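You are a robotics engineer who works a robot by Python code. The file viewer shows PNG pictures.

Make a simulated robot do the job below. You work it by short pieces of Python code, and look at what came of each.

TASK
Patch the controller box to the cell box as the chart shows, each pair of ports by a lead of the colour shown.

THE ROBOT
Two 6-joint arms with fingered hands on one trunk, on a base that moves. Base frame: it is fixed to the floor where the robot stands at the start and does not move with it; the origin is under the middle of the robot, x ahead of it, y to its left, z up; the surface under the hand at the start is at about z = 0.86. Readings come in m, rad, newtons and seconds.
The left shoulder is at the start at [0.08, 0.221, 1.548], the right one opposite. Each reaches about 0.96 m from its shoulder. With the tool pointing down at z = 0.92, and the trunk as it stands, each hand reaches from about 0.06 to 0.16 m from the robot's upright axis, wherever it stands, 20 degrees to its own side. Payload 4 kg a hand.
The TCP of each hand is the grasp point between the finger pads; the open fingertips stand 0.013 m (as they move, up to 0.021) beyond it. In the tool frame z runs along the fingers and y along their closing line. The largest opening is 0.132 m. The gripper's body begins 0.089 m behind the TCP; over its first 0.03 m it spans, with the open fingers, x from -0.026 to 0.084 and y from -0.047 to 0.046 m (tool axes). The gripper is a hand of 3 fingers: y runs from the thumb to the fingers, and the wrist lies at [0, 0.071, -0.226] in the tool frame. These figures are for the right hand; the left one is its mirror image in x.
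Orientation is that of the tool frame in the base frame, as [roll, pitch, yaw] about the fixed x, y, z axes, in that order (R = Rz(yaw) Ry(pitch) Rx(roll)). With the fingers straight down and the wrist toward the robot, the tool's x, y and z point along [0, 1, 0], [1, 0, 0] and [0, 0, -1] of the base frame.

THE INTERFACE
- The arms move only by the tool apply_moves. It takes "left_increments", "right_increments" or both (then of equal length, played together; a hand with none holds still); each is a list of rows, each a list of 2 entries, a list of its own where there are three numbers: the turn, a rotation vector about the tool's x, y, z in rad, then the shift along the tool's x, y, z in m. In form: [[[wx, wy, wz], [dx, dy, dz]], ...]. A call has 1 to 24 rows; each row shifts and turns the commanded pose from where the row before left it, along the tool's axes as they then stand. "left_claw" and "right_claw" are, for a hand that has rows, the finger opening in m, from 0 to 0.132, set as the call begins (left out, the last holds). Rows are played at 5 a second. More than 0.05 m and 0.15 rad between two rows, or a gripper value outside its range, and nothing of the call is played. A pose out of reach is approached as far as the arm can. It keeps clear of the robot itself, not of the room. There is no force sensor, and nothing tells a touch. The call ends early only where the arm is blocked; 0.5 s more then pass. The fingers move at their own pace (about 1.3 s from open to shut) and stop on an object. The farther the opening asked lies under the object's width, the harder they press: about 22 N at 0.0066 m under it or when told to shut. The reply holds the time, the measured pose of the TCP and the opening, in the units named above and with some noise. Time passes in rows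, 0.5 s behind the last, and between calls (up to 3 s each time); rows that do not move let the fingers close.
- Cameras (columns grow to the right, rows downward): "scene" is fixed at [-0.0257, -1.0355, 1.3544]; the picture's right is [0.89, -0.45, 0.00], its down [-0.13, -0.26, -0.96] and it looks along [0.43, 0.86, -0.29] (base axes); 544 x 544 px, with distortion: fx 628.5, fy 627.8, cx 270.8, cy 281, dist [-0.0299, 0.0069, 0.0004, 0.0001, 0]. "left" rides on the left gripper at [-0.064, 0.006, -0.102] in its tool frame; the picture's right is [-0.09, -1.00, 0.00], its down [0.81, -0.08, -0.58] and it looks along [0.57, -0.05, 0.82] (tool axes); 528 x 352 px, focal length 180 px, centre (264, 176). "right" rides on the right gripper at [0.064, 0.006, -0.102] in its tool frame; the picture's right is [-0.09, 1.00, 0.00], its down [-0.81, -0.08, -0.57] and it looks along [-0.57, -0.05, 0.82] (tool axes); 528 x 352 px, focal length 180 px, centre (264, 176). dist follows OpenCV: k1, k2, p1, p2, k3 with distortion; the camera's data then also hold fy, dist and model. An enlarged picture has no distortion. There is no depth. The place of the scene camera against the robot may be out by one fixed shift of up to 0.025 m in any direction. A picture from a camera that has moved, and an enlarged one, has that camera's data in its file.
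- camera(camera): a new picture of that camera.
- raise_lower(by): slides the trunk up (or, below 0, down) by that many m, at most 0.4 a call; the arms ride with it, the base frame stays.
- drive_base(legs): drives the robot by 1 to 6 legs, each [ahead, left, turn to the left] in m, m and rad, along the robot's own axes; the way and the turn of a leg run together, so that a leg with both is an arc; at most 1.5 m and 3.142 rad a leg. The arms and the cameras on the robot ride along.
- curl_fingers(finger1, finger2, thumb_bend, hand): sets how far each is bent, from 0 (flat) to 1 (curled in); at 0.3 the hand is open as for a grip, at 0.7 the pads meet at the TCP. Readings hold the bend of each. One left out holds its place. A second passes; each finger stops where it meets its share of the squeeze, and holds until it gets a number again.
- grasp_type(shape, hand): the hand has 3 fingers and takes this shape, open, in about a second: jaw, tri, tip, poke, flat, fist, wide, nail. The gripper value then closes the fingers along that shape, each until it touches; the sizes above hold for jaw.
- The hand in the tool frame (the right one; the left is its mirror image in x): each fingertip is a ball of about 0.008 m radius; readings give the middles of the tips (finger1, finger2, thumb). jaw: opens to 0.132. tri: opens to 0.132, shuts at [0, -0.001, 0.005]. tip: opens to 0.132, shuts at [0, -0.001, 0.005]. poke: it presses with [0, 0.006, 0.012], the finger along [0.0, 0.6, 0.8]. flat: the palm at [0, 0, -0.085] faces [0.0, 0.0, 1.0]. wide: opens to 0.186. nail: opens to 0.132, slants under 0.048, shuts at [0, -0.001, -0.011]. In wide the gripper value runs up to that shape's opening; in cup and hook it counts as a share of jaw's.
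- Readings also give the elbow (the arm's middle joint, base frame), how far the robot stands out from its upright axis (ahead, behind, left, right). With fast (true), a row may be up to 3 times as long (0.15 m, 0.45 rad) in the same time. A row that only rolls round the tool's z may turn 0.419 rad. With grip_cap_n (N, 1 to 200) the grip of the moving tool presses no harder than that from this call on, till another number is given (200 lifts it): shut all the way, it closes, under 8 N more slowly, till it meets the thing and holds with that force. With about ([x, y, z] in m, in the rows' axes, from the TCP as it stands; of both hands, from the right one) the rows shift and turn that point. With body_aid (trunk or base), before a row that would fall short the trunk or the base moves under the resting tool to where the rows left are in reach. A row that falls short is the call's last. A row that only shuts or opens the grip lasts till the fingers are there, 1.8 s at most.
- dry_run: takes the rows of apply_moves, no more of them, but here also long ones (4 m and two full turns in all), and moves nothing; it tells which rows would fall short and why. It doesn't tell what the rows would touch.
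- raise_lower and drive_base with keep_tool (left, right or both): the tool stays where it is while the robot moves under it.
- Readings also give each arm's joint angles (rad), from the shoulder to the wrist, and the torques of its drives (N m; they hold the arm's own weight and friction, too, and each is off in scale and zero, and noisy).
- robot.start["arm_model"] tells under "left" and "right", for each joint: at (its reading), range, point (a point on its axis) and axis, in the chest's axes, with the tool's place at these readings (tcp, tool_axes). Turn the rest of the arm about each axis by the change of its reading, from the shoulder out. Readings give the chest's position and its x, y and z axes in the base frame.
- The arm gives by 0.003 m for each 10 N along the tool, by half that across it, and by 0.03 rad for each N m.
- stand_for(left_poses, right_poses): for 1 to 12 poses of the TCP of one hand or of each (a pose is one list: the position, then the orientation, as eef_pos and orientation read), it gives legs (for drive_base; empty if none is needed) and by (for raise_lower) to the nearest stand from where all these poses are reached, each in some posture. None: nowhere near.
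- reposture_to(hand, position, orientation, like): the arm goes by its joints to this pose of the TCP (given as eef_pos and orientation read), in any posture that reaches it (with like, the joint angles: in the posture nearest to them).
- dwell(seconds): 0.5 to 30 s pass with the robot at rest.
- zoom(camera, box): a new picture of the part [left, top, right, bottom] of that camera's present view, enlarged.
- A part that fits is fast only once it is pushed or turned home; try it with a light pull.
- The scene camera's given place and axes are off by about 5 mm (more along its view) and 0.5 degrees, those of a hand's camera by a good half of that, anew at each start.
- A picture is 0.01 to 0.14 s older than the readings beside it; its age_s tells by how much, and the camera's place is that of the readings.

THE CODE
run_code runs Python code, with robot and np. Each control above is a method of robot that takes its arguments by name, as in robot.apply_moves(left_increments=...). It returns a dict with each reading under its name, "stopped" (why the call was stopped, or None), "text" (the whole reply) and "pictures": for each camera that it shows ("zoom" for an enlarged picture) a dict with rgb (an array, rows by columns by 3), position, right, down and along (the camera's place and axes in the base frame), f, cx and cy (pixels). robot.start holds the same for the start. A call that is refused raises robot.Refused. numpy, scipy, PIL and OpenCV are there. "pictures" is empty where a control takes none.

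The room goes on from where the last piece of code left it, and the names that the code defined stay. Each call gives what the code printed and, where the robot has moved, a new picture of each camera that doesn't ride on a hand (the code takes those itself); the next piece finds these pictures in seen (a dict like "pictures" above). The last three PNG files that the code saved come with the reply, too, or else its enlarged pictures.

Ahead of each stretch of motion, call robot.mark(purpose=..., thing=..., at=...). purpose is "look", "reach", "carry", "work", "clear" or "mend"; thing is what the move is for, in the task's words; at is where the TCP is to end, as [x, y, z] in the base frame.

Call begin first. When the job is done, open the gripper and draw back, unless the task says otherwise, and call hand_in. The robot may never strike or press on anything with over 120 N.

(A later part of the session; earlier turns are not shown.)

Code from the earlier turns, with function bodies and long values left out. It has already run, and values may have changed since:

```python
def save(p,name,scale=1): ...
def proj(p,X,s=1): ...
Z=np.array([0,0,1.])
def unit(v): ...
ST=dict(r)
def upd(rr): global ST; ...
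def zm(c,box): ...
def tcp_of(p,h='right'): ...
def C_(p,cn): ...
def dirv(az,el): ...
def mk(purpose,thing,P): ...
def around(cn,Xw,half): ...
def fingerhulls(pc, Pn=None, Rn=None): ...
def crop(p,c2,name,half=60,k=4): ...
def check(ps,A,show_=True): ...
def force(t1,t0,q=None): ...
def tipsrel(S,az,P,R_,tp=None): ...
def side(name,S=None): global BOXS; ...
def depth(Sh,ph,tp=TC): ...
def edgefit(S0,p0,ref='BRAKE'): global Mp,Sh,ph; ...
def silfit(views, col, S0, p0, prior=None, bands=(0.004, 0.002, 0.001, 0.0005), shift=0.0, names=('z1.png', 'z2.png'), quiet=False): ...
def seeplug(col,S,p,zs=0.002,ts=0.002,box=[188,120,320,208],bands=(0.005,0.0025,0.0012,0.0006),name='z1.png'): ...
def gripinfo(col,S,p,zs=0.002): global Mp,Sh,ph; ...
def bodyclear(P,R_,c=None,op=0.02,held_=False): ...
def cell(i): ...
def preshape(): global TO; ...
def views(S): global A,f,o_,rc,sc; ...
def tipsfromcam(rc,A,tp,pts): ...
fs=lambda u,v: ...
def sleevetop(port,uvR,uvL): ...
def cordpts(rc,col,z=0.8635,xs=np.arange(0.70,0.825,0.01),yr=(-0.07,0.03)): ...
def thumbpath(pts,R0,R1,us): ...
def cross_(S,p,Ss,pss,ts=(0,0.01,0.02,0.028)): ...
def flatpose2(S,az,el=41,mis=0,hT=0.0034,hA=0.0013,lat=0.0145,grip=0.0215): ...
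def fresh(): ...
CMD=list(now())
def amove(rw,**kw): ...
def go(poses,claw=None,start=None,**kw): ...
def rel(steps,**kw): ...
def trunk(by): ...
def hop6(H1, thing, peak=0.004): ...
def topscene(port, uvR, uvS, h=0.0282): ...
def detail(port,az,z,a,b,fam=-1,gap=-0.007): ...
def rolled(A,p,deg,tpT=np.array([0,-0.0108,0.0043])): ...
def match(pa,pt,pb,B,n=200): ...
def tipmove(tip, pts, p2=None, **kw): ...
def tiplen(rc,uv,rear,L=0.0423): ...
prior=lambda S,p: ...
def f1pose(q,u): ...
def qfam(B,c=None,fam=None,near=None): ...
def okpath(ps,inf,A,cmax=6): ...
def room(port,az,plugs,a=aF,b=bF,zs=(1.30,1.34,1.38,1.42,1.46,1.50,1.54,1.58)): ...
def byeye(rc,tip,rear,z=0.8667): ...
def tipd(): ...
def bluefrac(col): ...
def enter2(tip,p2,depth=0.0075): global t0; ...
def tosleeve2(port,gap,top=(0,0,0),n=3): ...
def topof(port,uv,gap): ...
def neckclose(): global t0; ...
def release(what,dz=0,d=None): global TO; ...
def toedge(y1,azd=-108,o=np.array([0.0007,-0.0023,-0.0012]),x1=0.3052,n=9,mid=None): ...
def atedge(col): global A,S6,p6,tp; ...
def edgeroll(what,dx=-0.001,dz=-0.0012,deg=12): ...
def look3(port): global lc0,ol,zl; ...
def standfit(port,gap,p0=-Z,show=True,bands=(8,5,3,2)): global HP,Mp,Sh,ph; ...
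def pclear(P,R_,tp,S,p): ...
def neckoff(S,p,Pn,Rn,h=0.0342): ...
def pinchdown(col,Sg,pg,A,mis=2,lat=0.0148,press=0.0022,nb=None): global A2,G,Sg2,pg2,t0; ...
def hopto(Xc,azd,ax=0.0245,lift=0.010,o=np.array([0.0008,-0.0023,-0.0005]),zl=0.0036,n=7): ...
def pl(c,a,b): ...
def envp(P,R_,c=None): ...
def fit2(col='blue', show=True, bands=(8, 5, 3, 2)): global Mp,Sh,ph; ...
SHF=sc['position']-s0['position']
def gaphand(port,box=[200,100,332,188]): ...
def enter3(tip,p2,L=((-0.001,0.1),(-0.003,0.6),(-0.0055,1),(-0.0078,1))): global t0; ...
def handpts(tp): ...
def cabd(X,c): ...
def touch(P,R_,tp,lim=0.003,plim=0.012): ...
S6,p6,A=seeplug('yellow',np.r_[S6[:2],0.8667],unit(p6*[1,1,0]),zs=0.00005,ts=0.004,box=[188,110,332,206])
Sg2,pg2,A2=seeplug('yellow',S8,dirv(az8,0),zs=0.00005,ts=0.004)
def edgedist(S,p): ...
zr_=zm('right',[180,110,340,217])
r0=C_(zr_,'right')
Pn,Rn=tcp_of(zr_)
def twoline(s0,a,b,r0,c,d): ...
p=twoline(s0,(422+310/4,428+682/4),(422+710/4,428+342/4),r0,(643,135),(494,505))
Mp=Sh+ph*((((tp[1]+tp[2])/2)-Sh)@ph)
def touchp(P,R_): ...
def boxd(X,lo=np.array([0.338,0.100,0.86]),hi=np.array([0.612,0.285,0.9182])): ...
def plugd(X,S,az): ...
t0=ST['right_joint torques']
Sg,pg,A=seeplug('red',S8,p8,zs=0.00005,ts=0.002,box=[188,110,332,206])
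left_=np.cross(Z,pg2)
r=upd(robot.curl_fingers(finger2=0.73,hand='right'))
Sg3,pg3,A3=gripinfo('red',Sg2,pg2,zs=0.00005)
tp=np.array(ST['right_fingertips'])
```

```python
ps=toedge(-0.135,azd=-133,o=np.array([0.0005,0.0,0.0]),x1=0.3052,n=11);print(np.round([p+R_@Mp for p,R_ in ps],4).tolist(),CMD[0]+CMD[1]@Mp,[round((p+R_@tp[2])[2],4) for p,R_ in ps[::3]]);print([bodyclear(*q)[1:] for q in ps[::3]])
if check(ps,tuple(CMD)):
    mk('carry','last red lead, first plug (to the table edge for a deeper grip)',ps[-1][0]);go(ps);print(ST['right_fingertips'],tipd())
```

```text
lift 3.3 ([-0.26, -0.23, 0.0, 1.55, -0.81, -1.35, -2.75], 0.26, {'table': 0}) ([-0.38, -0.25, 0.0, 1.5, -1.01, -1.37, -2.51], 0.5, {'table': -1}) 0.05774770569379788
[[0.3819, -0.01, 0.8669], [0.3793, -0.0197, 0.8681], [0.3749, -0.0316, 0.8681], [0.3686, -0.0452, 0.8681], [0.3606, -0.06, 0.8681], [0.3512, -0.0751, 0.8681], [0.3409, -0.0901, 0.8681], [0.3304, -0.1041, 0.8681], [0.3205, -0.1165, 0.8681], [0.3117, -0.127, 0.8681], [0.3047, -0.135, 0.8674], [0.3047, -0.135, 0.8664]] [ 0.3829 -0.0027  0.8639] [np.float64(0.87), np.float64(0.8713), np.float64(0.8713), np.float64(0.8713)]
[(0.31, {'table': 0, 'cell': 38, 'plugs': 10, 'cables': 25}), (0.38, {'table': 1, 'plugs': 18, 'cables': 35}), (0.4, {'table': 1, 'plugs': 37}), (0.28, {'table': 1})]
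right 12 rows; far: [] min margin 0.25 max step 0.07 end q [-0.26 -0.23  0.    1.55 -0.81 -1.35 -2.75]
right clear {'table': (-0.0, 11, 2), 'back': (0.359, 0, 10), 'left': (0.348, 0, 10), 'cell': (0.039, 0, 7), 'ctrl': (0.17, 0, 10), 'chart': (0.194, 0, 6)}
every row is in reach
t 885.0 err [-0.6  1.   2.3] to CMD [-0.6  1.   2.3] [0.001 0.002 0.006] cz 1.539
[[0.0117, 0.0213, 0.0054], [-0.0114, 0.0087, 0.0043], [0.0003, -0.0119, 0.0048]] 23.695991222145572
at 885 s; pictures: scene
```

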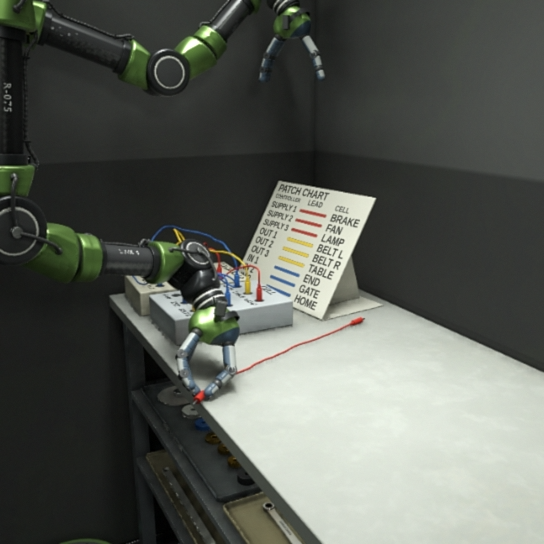

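```python
atedge('red');print(tipsrel(S6,np.arctan2(p6[1],p6[0]),*A,tp=tp).tolist(),depth(A[1].T@(S6-A[0]),A[1].T@p6,tp),tipd());save(around('scene',np.array([0.52,0.0,0.88]),150),'z3.png',2)
```

```text
S [ 0.2923 -0.1496  0.8685] az -135.1 tilt 1.8 misfit [0.165] shift [] bleed [0.3]
[[0.2861, -0.1407, 0.8903], [0.2983, -0.1273, 0.8712], [0.3162, -0.1427, 0.8724]] pinch [ 0.3072 -0.1348  0.8678] [ -1.6478  -8.1579 -10.2138] [0.228  1.153  2.9406]
edge x 0.30101553555793614
[[1.9, -10.7, 21.8], [20.0, -11.6, 2.7], [21.8, 12.0, 3.9]] (3.989100147019002, 20.801066929768012, 43.53852605985735) 23.695991222145572
at 885 s; pictures: z1.png, z2.png, z3.png
```

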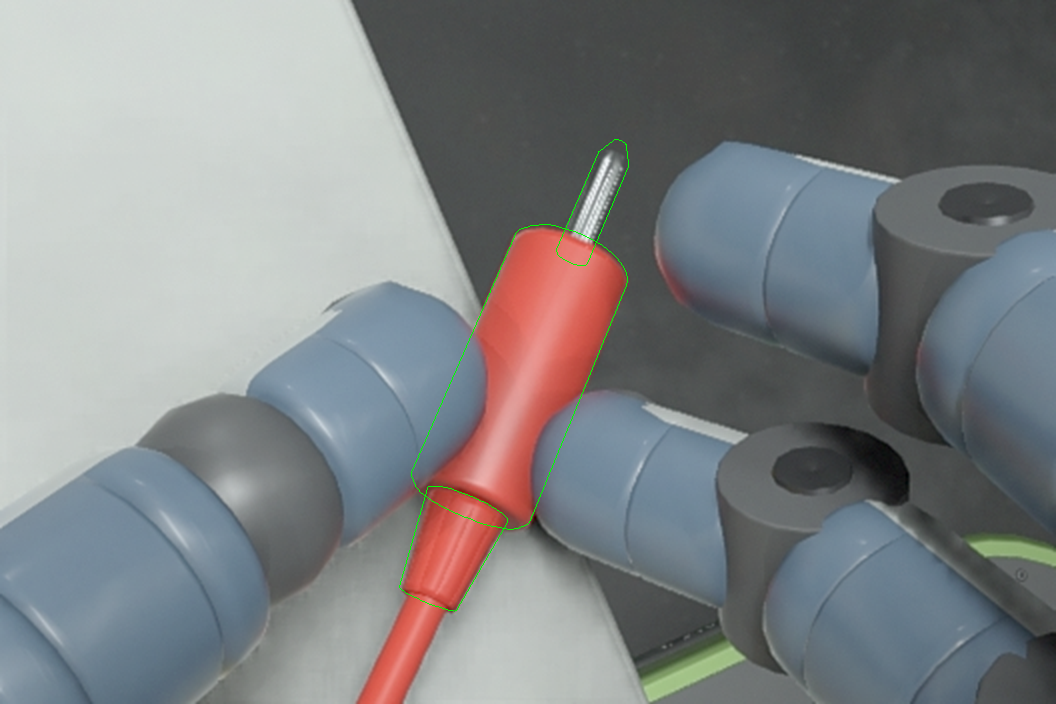

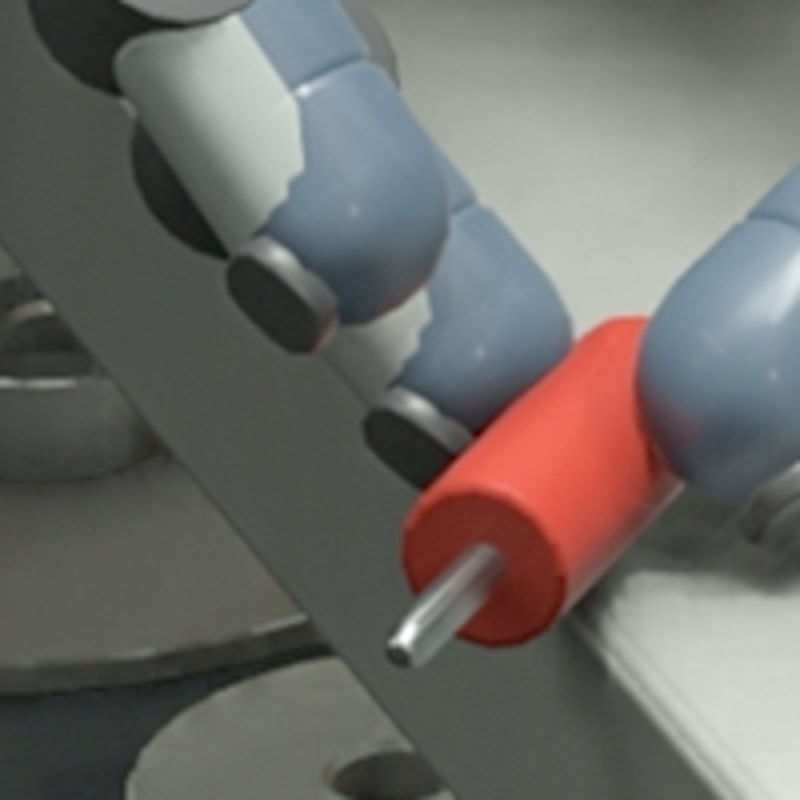

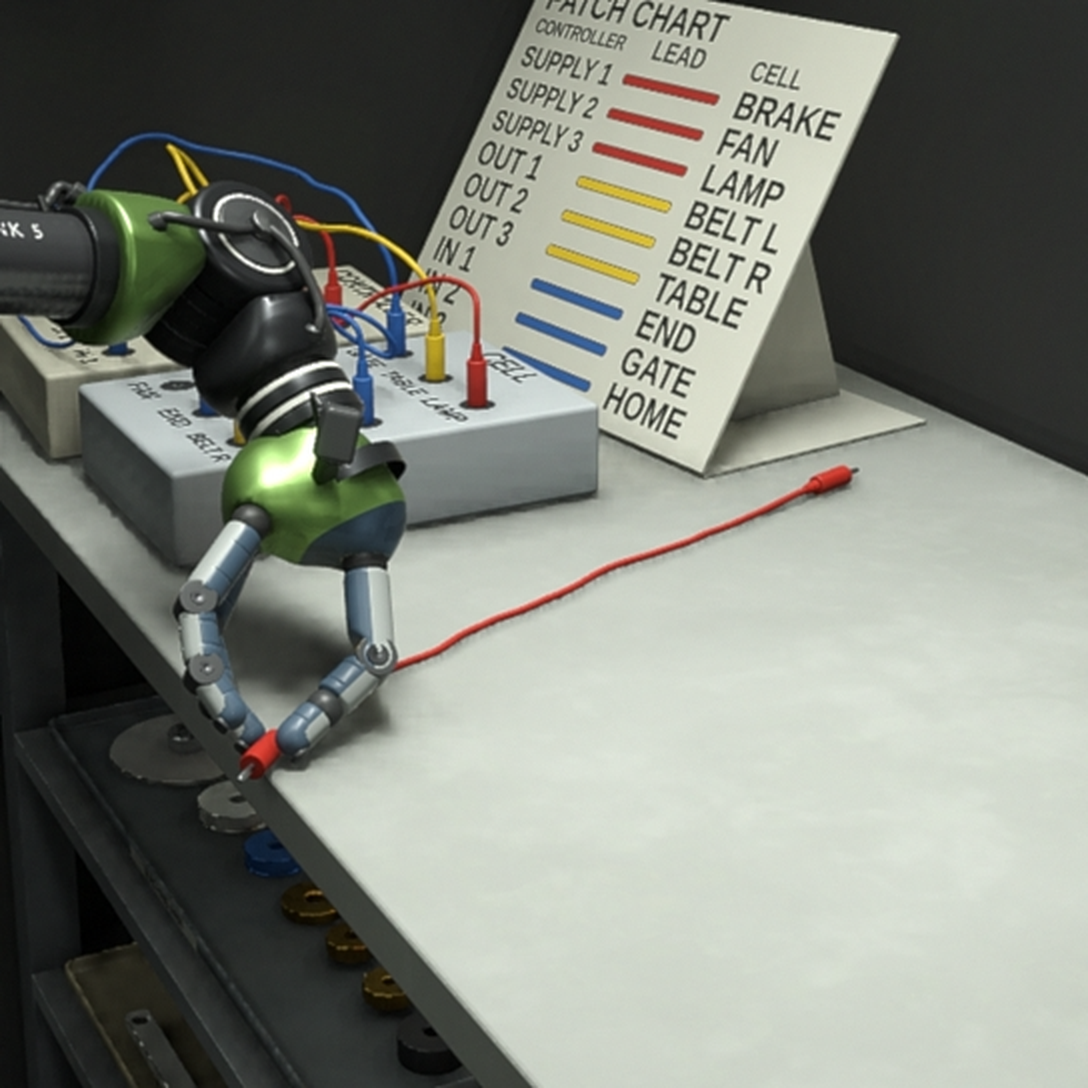

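```python
rel([[-0.0018,-0.0004,0.0003],[-0.0018,-0.0004,-0.0003]])
```

```text
t 885.6 None moved [-2.4104 -0.2286 -1.3573] asked [-3.6 -0.8  0. ] to CMD [1.4 1.7 1.6] [[0.0117, 0.0213, 0.0054], [-0.0123, 0.0071, 0.0036], [0.0003, -0.0119, 0.0048]] [0.62, 0.71, 0.7]
at 886 s; pictures: scene, 3728_zoom.png, 3730_zoom.png, 3731_zoom.png
```

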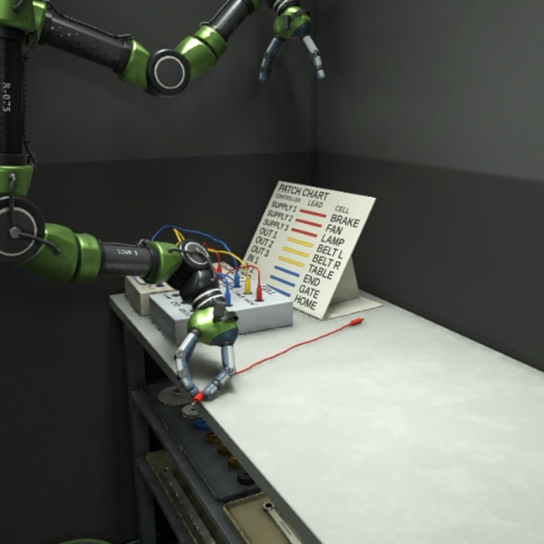

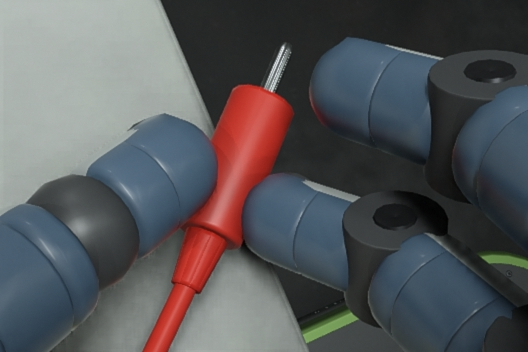

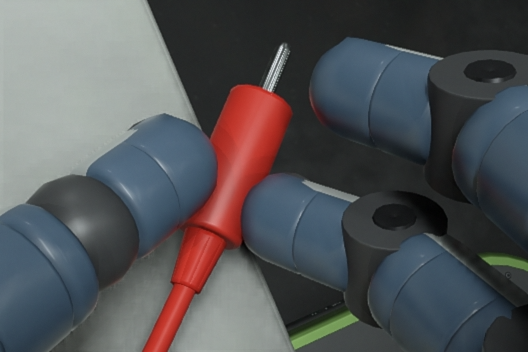

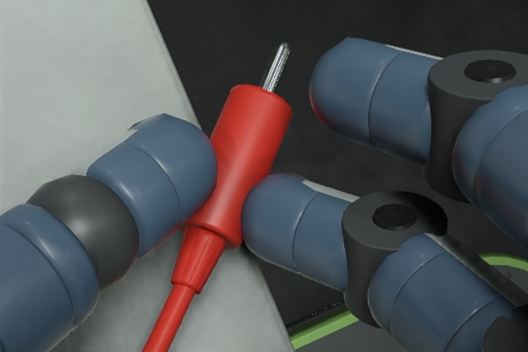

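```python
atedge('red');print(tipsrel(S6,np.arctan2(p6[1],p6[0]),*A,tp=tp).tolist(),depth(A[1].T@(S6-A[0]),A[1].T@p6,tp),tipd())
zs_=around('scene',np.array([0.30,-0.14,0.867]),45.5);s0=C_(zs_,'scene');s0['position']=s0['position']+SHF;o=crop(zs_,proj(s0,np.array([0.302,-0.14,0.868]),2),'z3.png',125,4);print(o,(proj(s0,S6,2)-o)*4,(proj(s0,A[0]+A[1]@tp[2],2)-o)*4)
```

```text
S [ 0.2901 -0.15    0.867 ] az -134.9 tilt 1.8 misfit [0.165] shift [] bleed [0.3]
[[0.2837, -0.1409, 0.8889], [0.2976, -0.1269, 0.8692], [0.3138, -0.1429, 0.8711]] pinch [ 0.3049 -0.1351  0.8663] [-2.7407 -6.1734 -9.5726] [1.4176 1.7245 1.5833]
edge x 0.3017107388118052
[[1.9, -11.0, 21.9], [21.7, -10.9, 2.2], [21.8, 11.8, 4.1]] (3.7971554391222795, 21.61286799422913, 43.59379637464821) 22.829805080201627
(434, 420) [276.5809 716.3726] [846.2799 382.333 ]
at 886 s; pictures: z1.png, z2.png, z3.png
```

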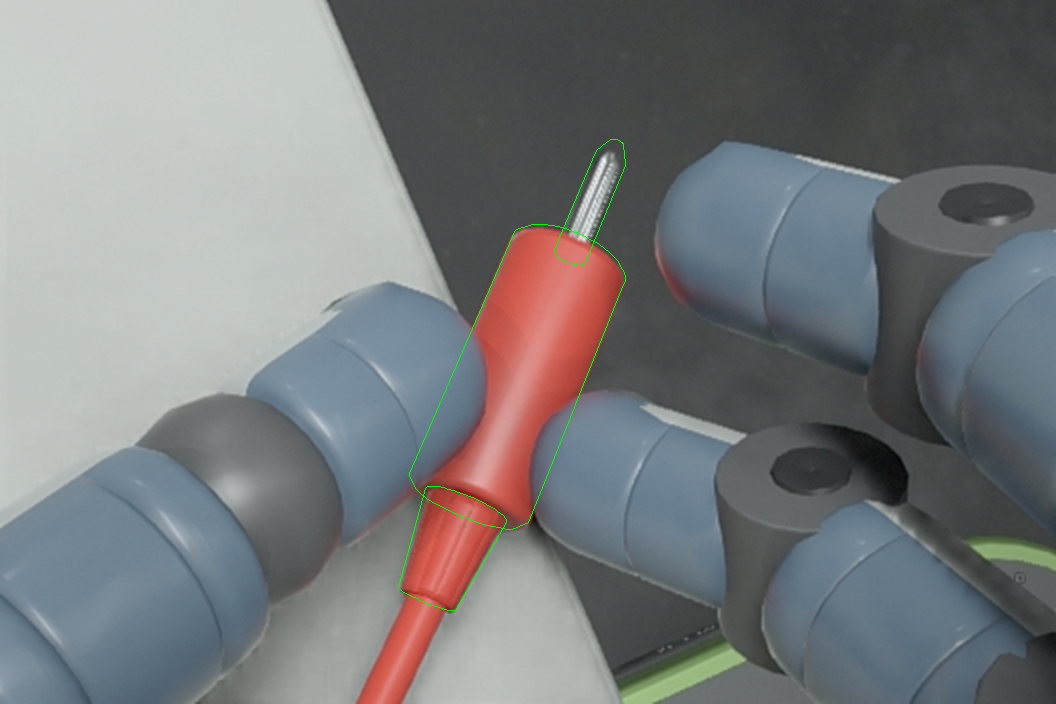

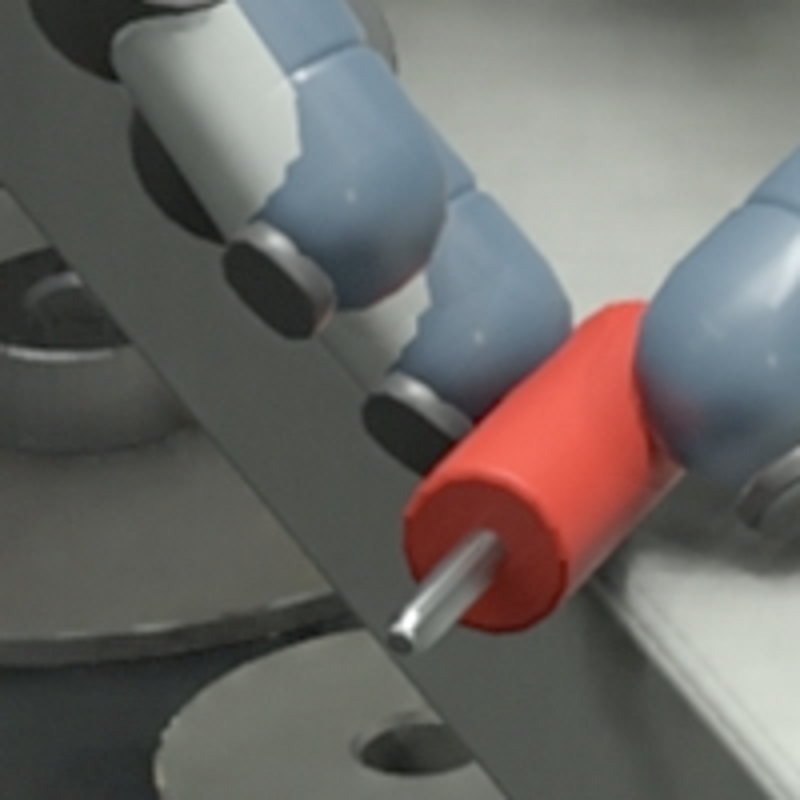

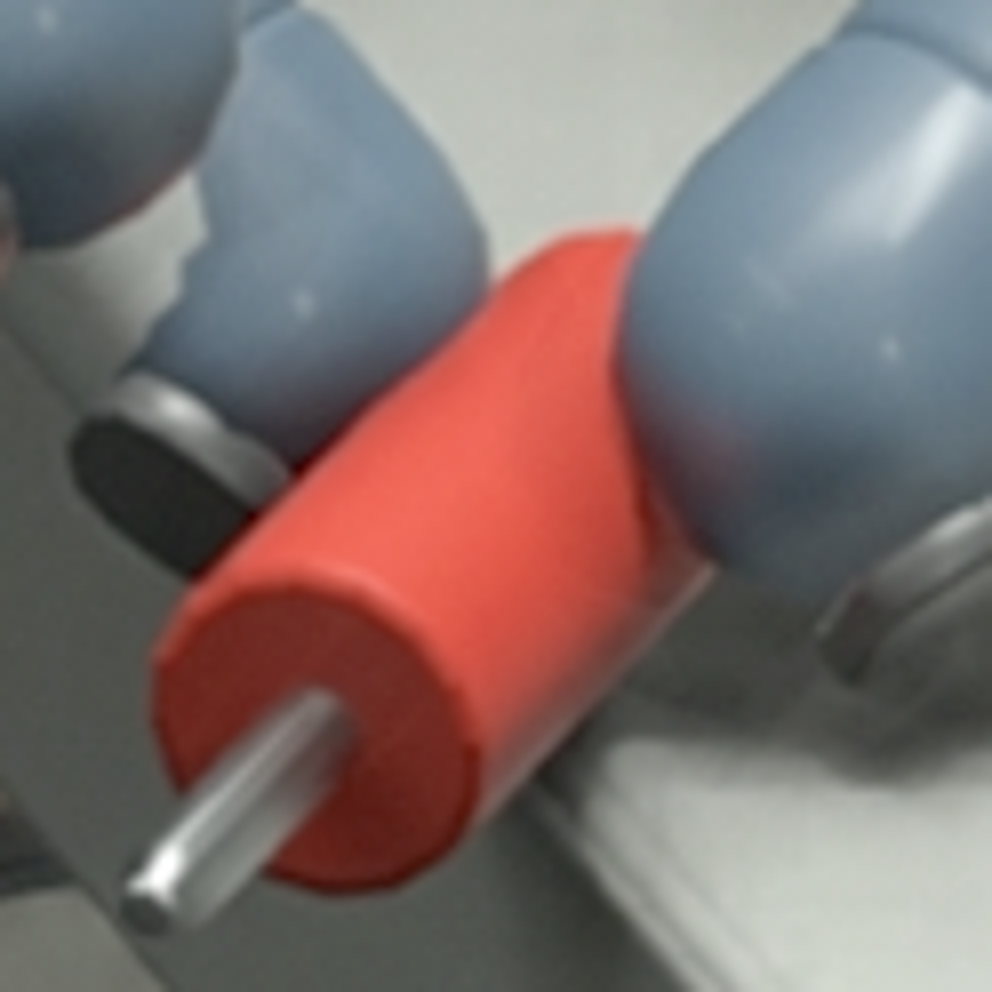

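```python
edgeroll('last red lead, first plug',dx=-0.0004,dz=-0.0026,deg=10.5)
```

```text
[[0.0117, 0.0213, 0.0054], [-0.0116, 0.0096, 0.0042], [-0.0004, -0.0138, 0.0036]] [0.62, 0.7, 0.68]
t 888.6 err [0.2 0.8 3.1] to CMD [0.2 0.8 3.1] [-0.005  0.003  0.002] cz 1.5385
[[0.0117, 0.0213, 0.0054], [-0.0125, 0.007, 0.0044], [-0.0007, -0.0144, 0.0036]]
at 889 s; pictures: scene
```

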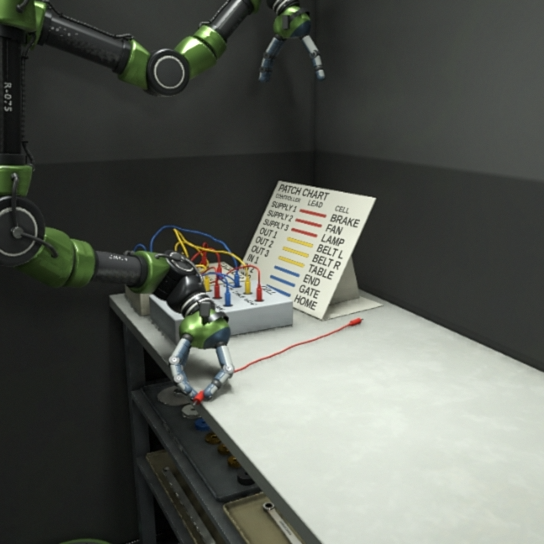

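```python
S7,p7,A=seeplug('red',np.r_[S6[:2],0.8667],unit(p6*[1,1,0]),zs=0.0003,ts=0.01,box=[188,110,332,206]);tp=np.array(ST['right_fingertips']);print(np.round(A[0]+tp@A[1].T,4).tolist(),S7-p7*0.021,(A[0]-CMD[0])*1e3)
print(tipsrel(S7,np.arctan2(p7[1],p7[0]),*A,tp=tp).tolist(),depth(A[1].T@(S7-A[0]),A[1].T@p7,tp),tipd())
zs_=around('scene',np.array([0.30,-0.14,0.867]),45.5);s0=C_(zs_,'scene');s0['position']=s0['position']+SHF;o=crop(zs_,proj(s0,np.array([0.302,-0.14,0.868]),2),'z3.png',125,4);print(o)
```

```text
S [ 0.2891 -0.1508  0.8669] az -126.5 tilt 6.0 misfit [0.226] shift [] bleed [0.5]
[[0.2807, -0.1392, 0.882], [0.2971, -0.1282, 0.8619], [0.3158, -0.1426, 0.8682]] [ 0.3016 -0.134   0.8647] [0.8347 1.5066 1.5222]
[[4.3, -13.7, 15.1], [22.9, -7.1, -5.0], [22.4, 16.5, 1.3]] (-0.6549174879500236, 22.712065942328667, 45.42720751720787) 24.450766859139613
(434, 420)
at 893 s; pictures: z1.png, z3.png
```

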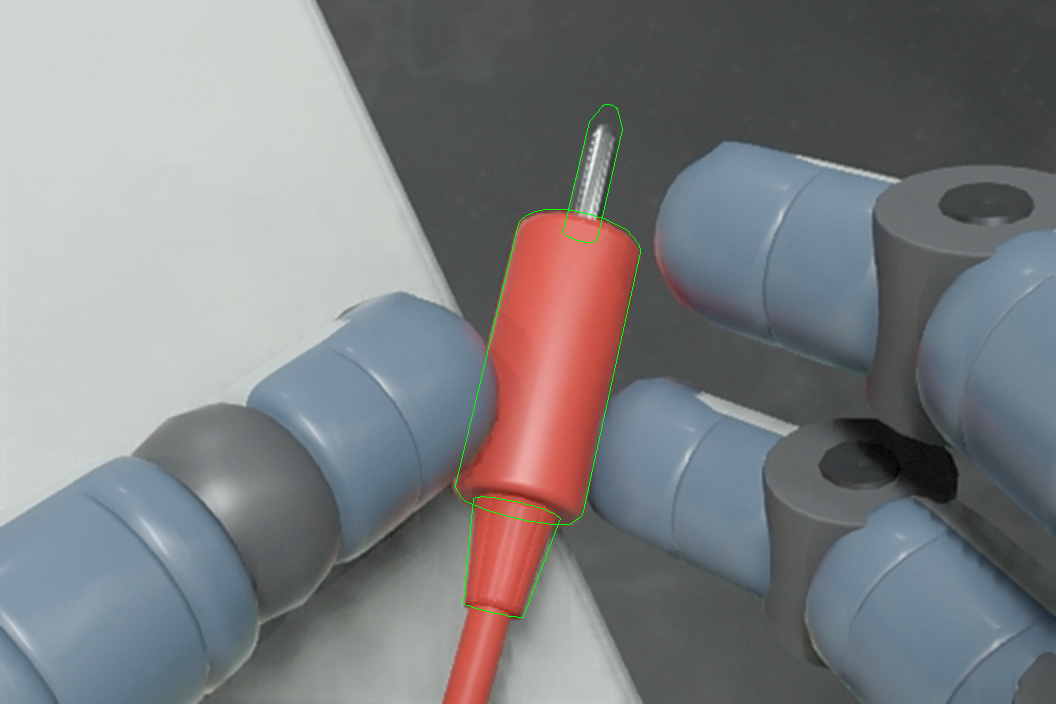

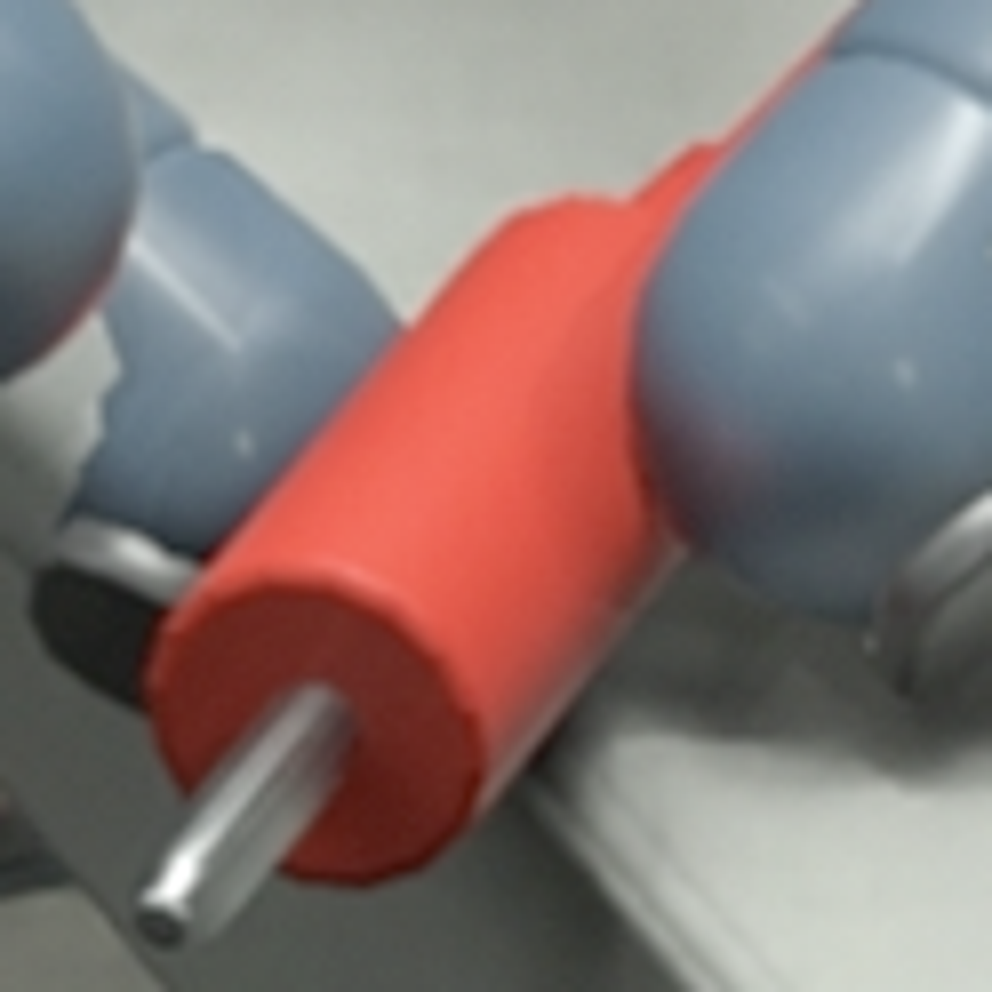

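```python
r=upd(robot.camera(camera='right'));tp=np.array(r['right_fingertips']);print(tp.tolist(),r['right_bend'],r['time'],tipd())
zr_=zm('right',[188,110,332,206]);r0=C_(zr_,'right');Pn,Rn=tcp_of(zr_)
p=twoline(s0,(434+318/4,420+728/4),(434+618/4,420+357/4),r0,(604,122),(492,611))
def edgefit(col,S0,p,name='z1.png',ed=0.006):
    S4,p4=silfit([(r0,fingerhulls(r0,Pn,Rn))],col,S0,p,prior=lambda S_,p_:[(p_[2]-p[2])/0.004*0.3,(edgedist(S_,p_)-ed)/0.0001*0.3],bands=(0.004,0.002,0.001,0.0006),names=(name,))
    print('edge dist %.1f'%(edgedist(S4,p4)*1e3),np.round(depth(Rn.T@(S4-Pn),Rn.T@p4,tp),1),[round(np.linalg.norm(np.cross(Pn+Rn@t-S4,p4))*1e3,1) for t in tp],'axial %.1f'%((tp[2]-tp[1])@(Rn.T@p4)*1e3));return S4,p4
S5,p5=edgefit('red',S7,p);print(np.round(Pn+tp@Rn.T,4).tolist())
```

```text
Traceback (most recent call last):
  File "code952", line 1, in <module>
    r=upd(robot.camera(camera='right'));tp=np.array(r['right_fingertips']);print(tp.tolist(),r['right_bend'],r['time'],tipd())
                                                    ~^^^^^^^^^^^^^^^^^^^^
KeyError: 'right_fingertips'
at 896 s; pictures: none, as the robot has not moved
```

```python
r=upd(robot.dwell(seconds=0.5));tp=np.array(r['right_fingertips']);print(tp.tolist(),r['right_bend'],r['time'],tipd())
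zr_=zm('right',[188,110,332,206]);r0=C_(zr_,'right');Pn,Rn=tcp_of(zr_)
p=twoline(s0,(434+318/4,420+728/4),(434+618/4,420+357/4),r0,(604,122),(492,611))
def edgefit(col,S0,p,name='z1.png',ed=0.006):
    S4,p4=silfit([(r0,fingerhulls(r0,Pn,Rn))],col,S0,p,prior=lambda S_,p_:[(p_[2]-p[2])/0.004*0.3,(edgedist(S_,p_)-ed)/0.0001*0.3],bands=(0.004,0.002,0.001,0.0006),names=(name,))
    print('edge dist %.1f'%(edgedist(S4,p4)*1e3),np.round(depth(Rn.T@(S4-Pn),Rn.T@p4,tp),1),[round(np.linalg.norm(np.cross(Pn+Rn@t-S4,p4))*1e3,1) for t in tp],'axial %.1f'%((tp[2]-tp[1])@(Rn.T@p4)*1e3));return S4,p4
S5,p5=edgefit('red',S7,p);print(np.round(Pn+tp@Rn.T,4).tolist())
zs_=around('scene',np.array([0.30,-0.14,0.867]),45.5);s0=C_(zs_,'scene');s0['position']=s0['position']+SHF;o=crop(zs_,proj(s0,np.array([0.302,-0.14,0.868]),2),'z3.png',125,4)
```

```text
[[0.0117, 0.0213, 0.0054], [-0.0122, 0.0126, 0.0049], [0.0, -0.0102, 0.0057]] [0.62, 0.67, 0.7] 899.0 25.87121953059036
az -126.3 tilt 6.8
S [ 0.2887 -0.1495  0.8687] az -131.1 tilt 6.8 misfit [0.143] shift [] bleed [0.3]
edge dist 5.6 [ 0.9 20.5 47.1] [np.float64(19.7), np.float64(12.2), np.float64(13.7)] axial 0.2
[[0.2819, -0.1387, 0.8839], [0.2929, -0.1263, 0.8645], [0.3123, -0.1426, 0.87]]
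at 902 s; pictures: scene, z1.png, z3.png
```

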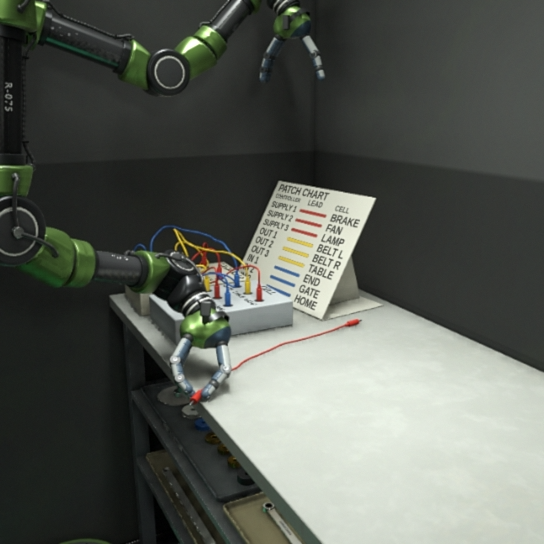

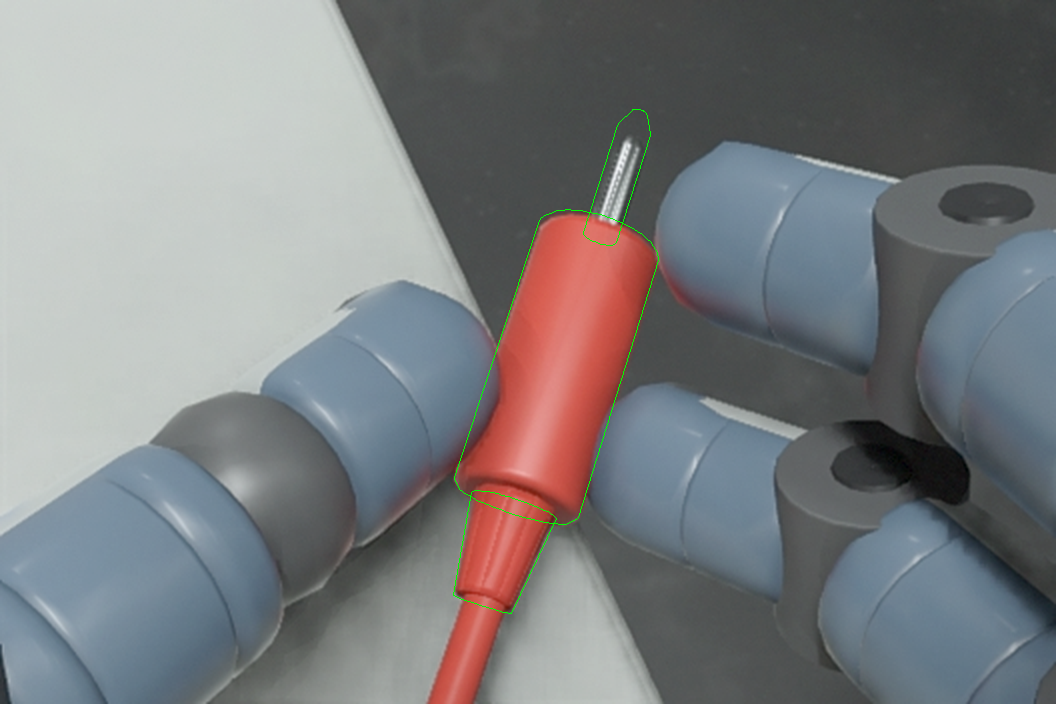

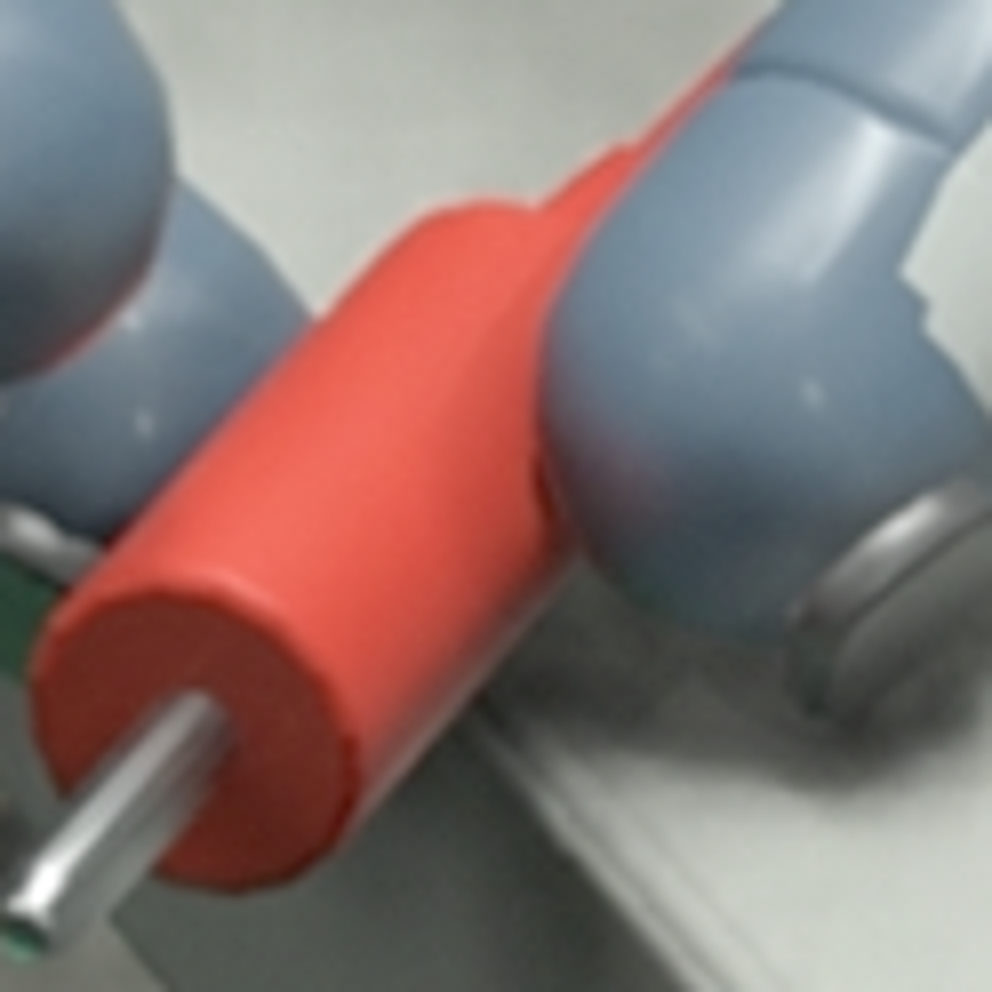

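```python
r=upd(robot.curl_fingers(finger2=0.73,hand='right'));print(r['right_bend'],r['right_fingertips'],tipd(),r['time'])
```

```text
[0.62, 0.7, 0.66] [[0.0117, 0.0213, 0.0054], [-0.013, 0.008, 0.0039], [0.0003, -0.0122, 0.0029]] 24.205990993966765 906.3
at 906 s; pictures: scene
```

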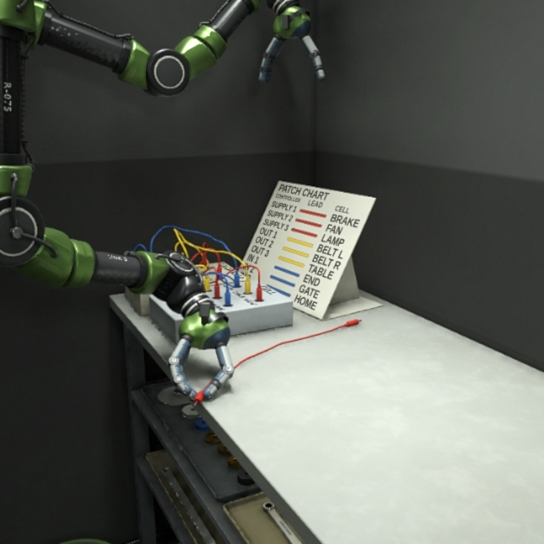

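```python
tp=np.array(ST['right_fingertips']);zr_=zm('right',[188,110,332,206]);r0=C_(zr_,'right');Pn,Rn=tcp_of(zr_);save(zr_,'z1.png',2)
zs_=around('scene',np.array([0.30,-0.14,0.867]),45.5);s0=C_(zs_,'scene');s0['position']=s0['position']+SHF;o=crop(zs_,proj(s0,np.array([0.297,-0.142,0.868]),2),'z2.png',125,4);print(o,(Pn-CMD[0])*1e3);save(around('scene',np.array([0.52,0.0,0.88]),150),'z3.png',2)
```

```text
(406, 432) [-0.8145  0.6494  2.3909]
at 906 s; pictures: z1.png, z2.png, z3.png
```

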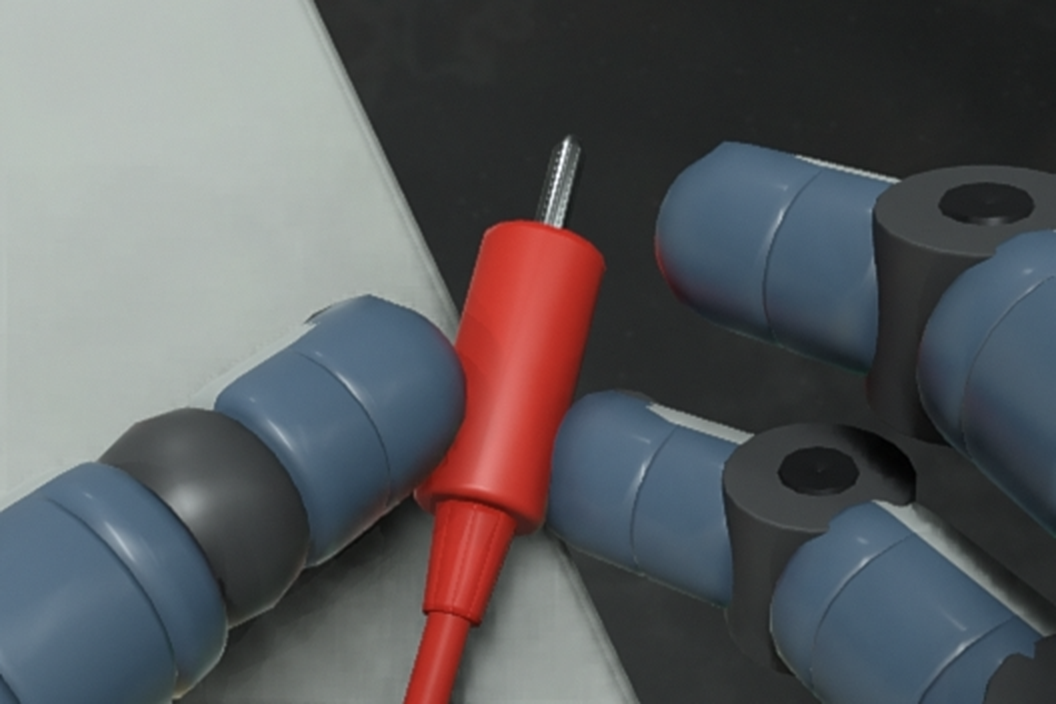

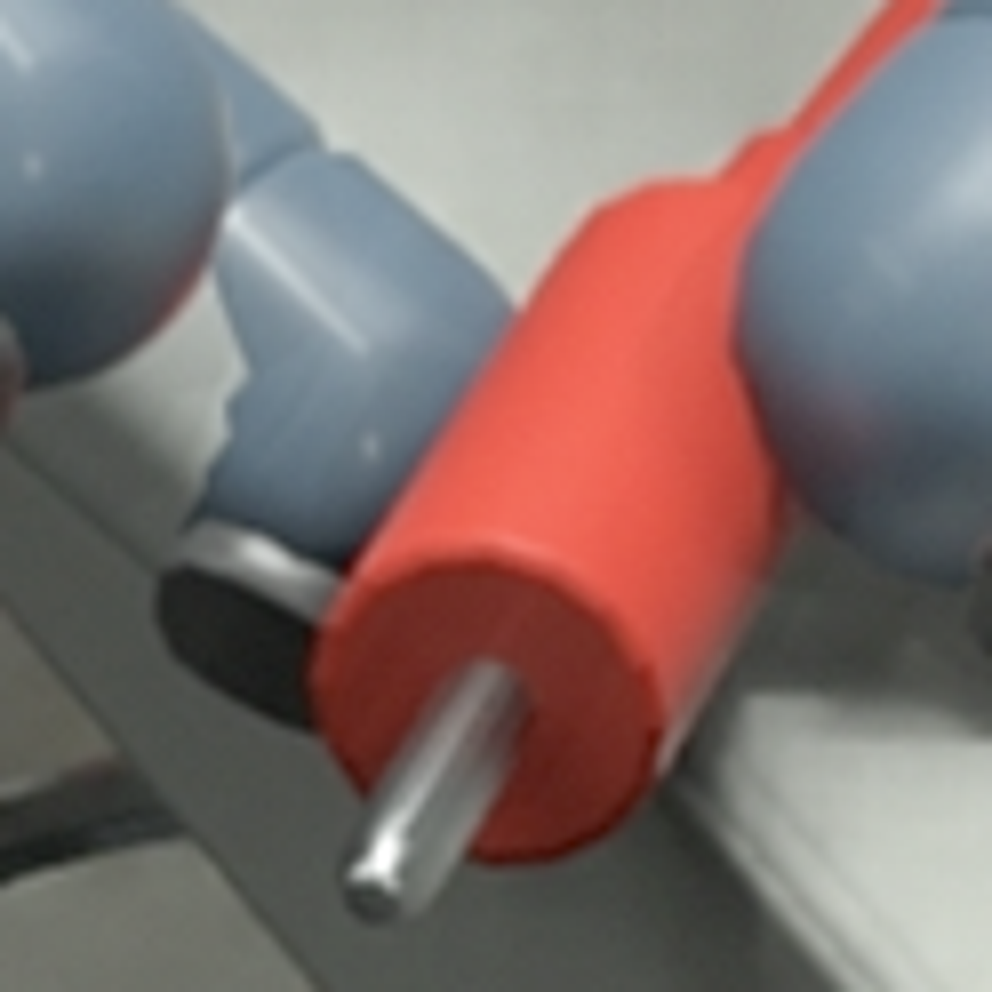

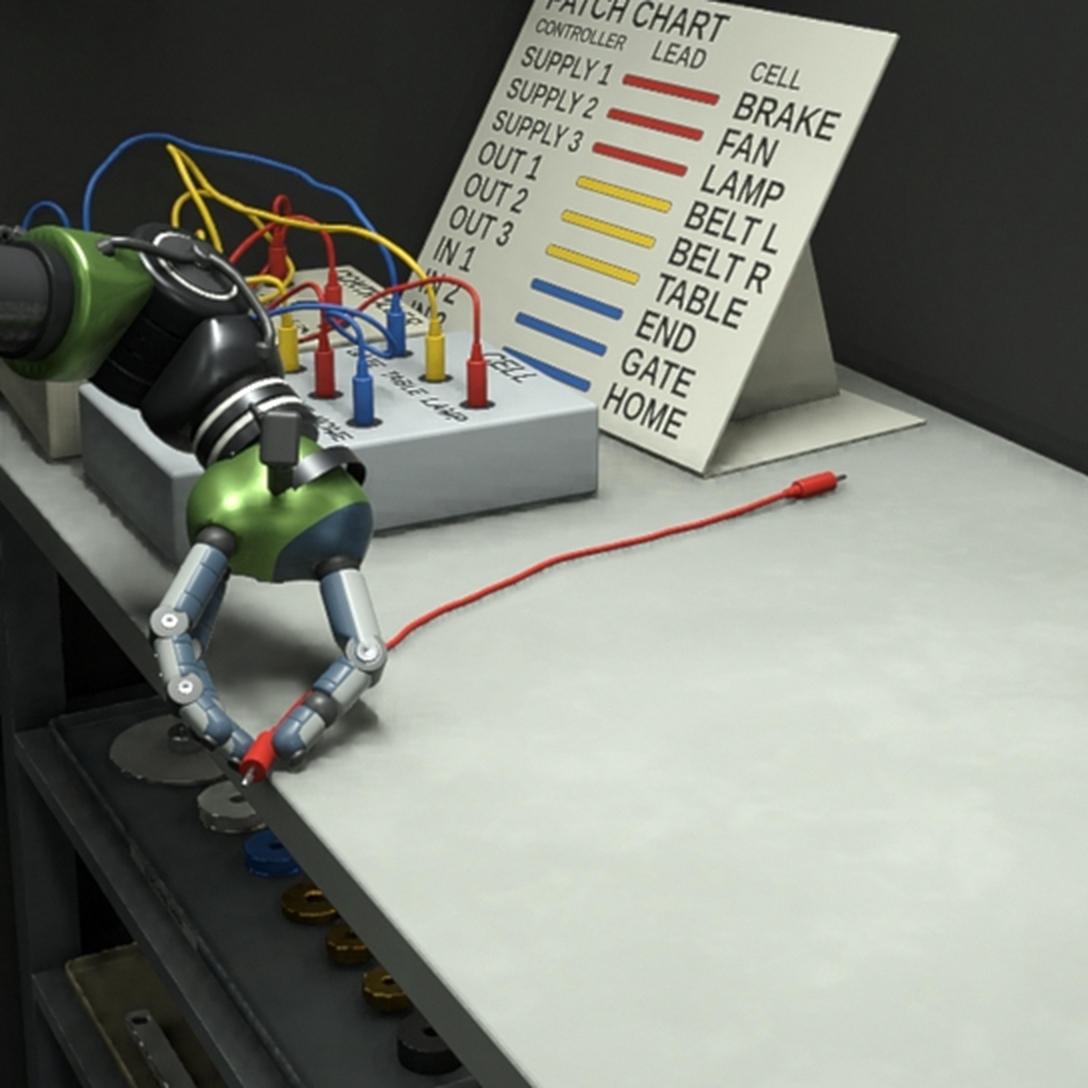

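```python
p=twoline(s0,(406+490/4,432+700/4),(406+730/4,432+300/4),r0,(570,135),(450,620))
for tl in(None,0,-4):
    pp=p if tl is None else dirv(np.arctan2(p[1],p[0]),np.radians(tl))
    S5,p5=edgefit('red',np.array([0.2915,-0.151,0.867]),pp,name='z1.png' if tl is None else 'z2.png' if tl==0 else 'z3.png')
print(np.round(Pn+tp@Rn.T,4).tolist())
```

```text
az -126.8 tilt -1.0
S [ 0.291  -0.1523  0.8666] az -127.3 tilt -0.0 misfit [0.178] shift [] bleed [0.6]
edge dist 6.0 [ 0.2 20.9 39.5] [np.float64(23.5), np.float64(12.3), np.float64(11.9)] axial 1.2
S [ 0.291  -0.1522  0.8669] az -127.4 tilt 0.8 misfit [0.169] shift [] bleed [0.5]
edge dist 6.0 [ 0.3 20.9 40.4] [np.float64(23.3), np.float64(12.3), np.float64(11.9)] axial 1.3
S [ 0.291  -0.1524  0.8658] az -127.1 tilt -3.0 misfit [0.207] shift [] bleed [0.9]
edge dist 6.1 [-0.  21.1 36.6] [np.float64(24.0), np.float64(12.4), np.float64(11.8)] axial 0.8
[[0.279, -0.14, 0.8829], [0.2947, -0.1281, 0.8629], [0.3122, -0.1429, 0.8707]]
at 906 s; pictures: z1.png, z2.png, z3.png
```

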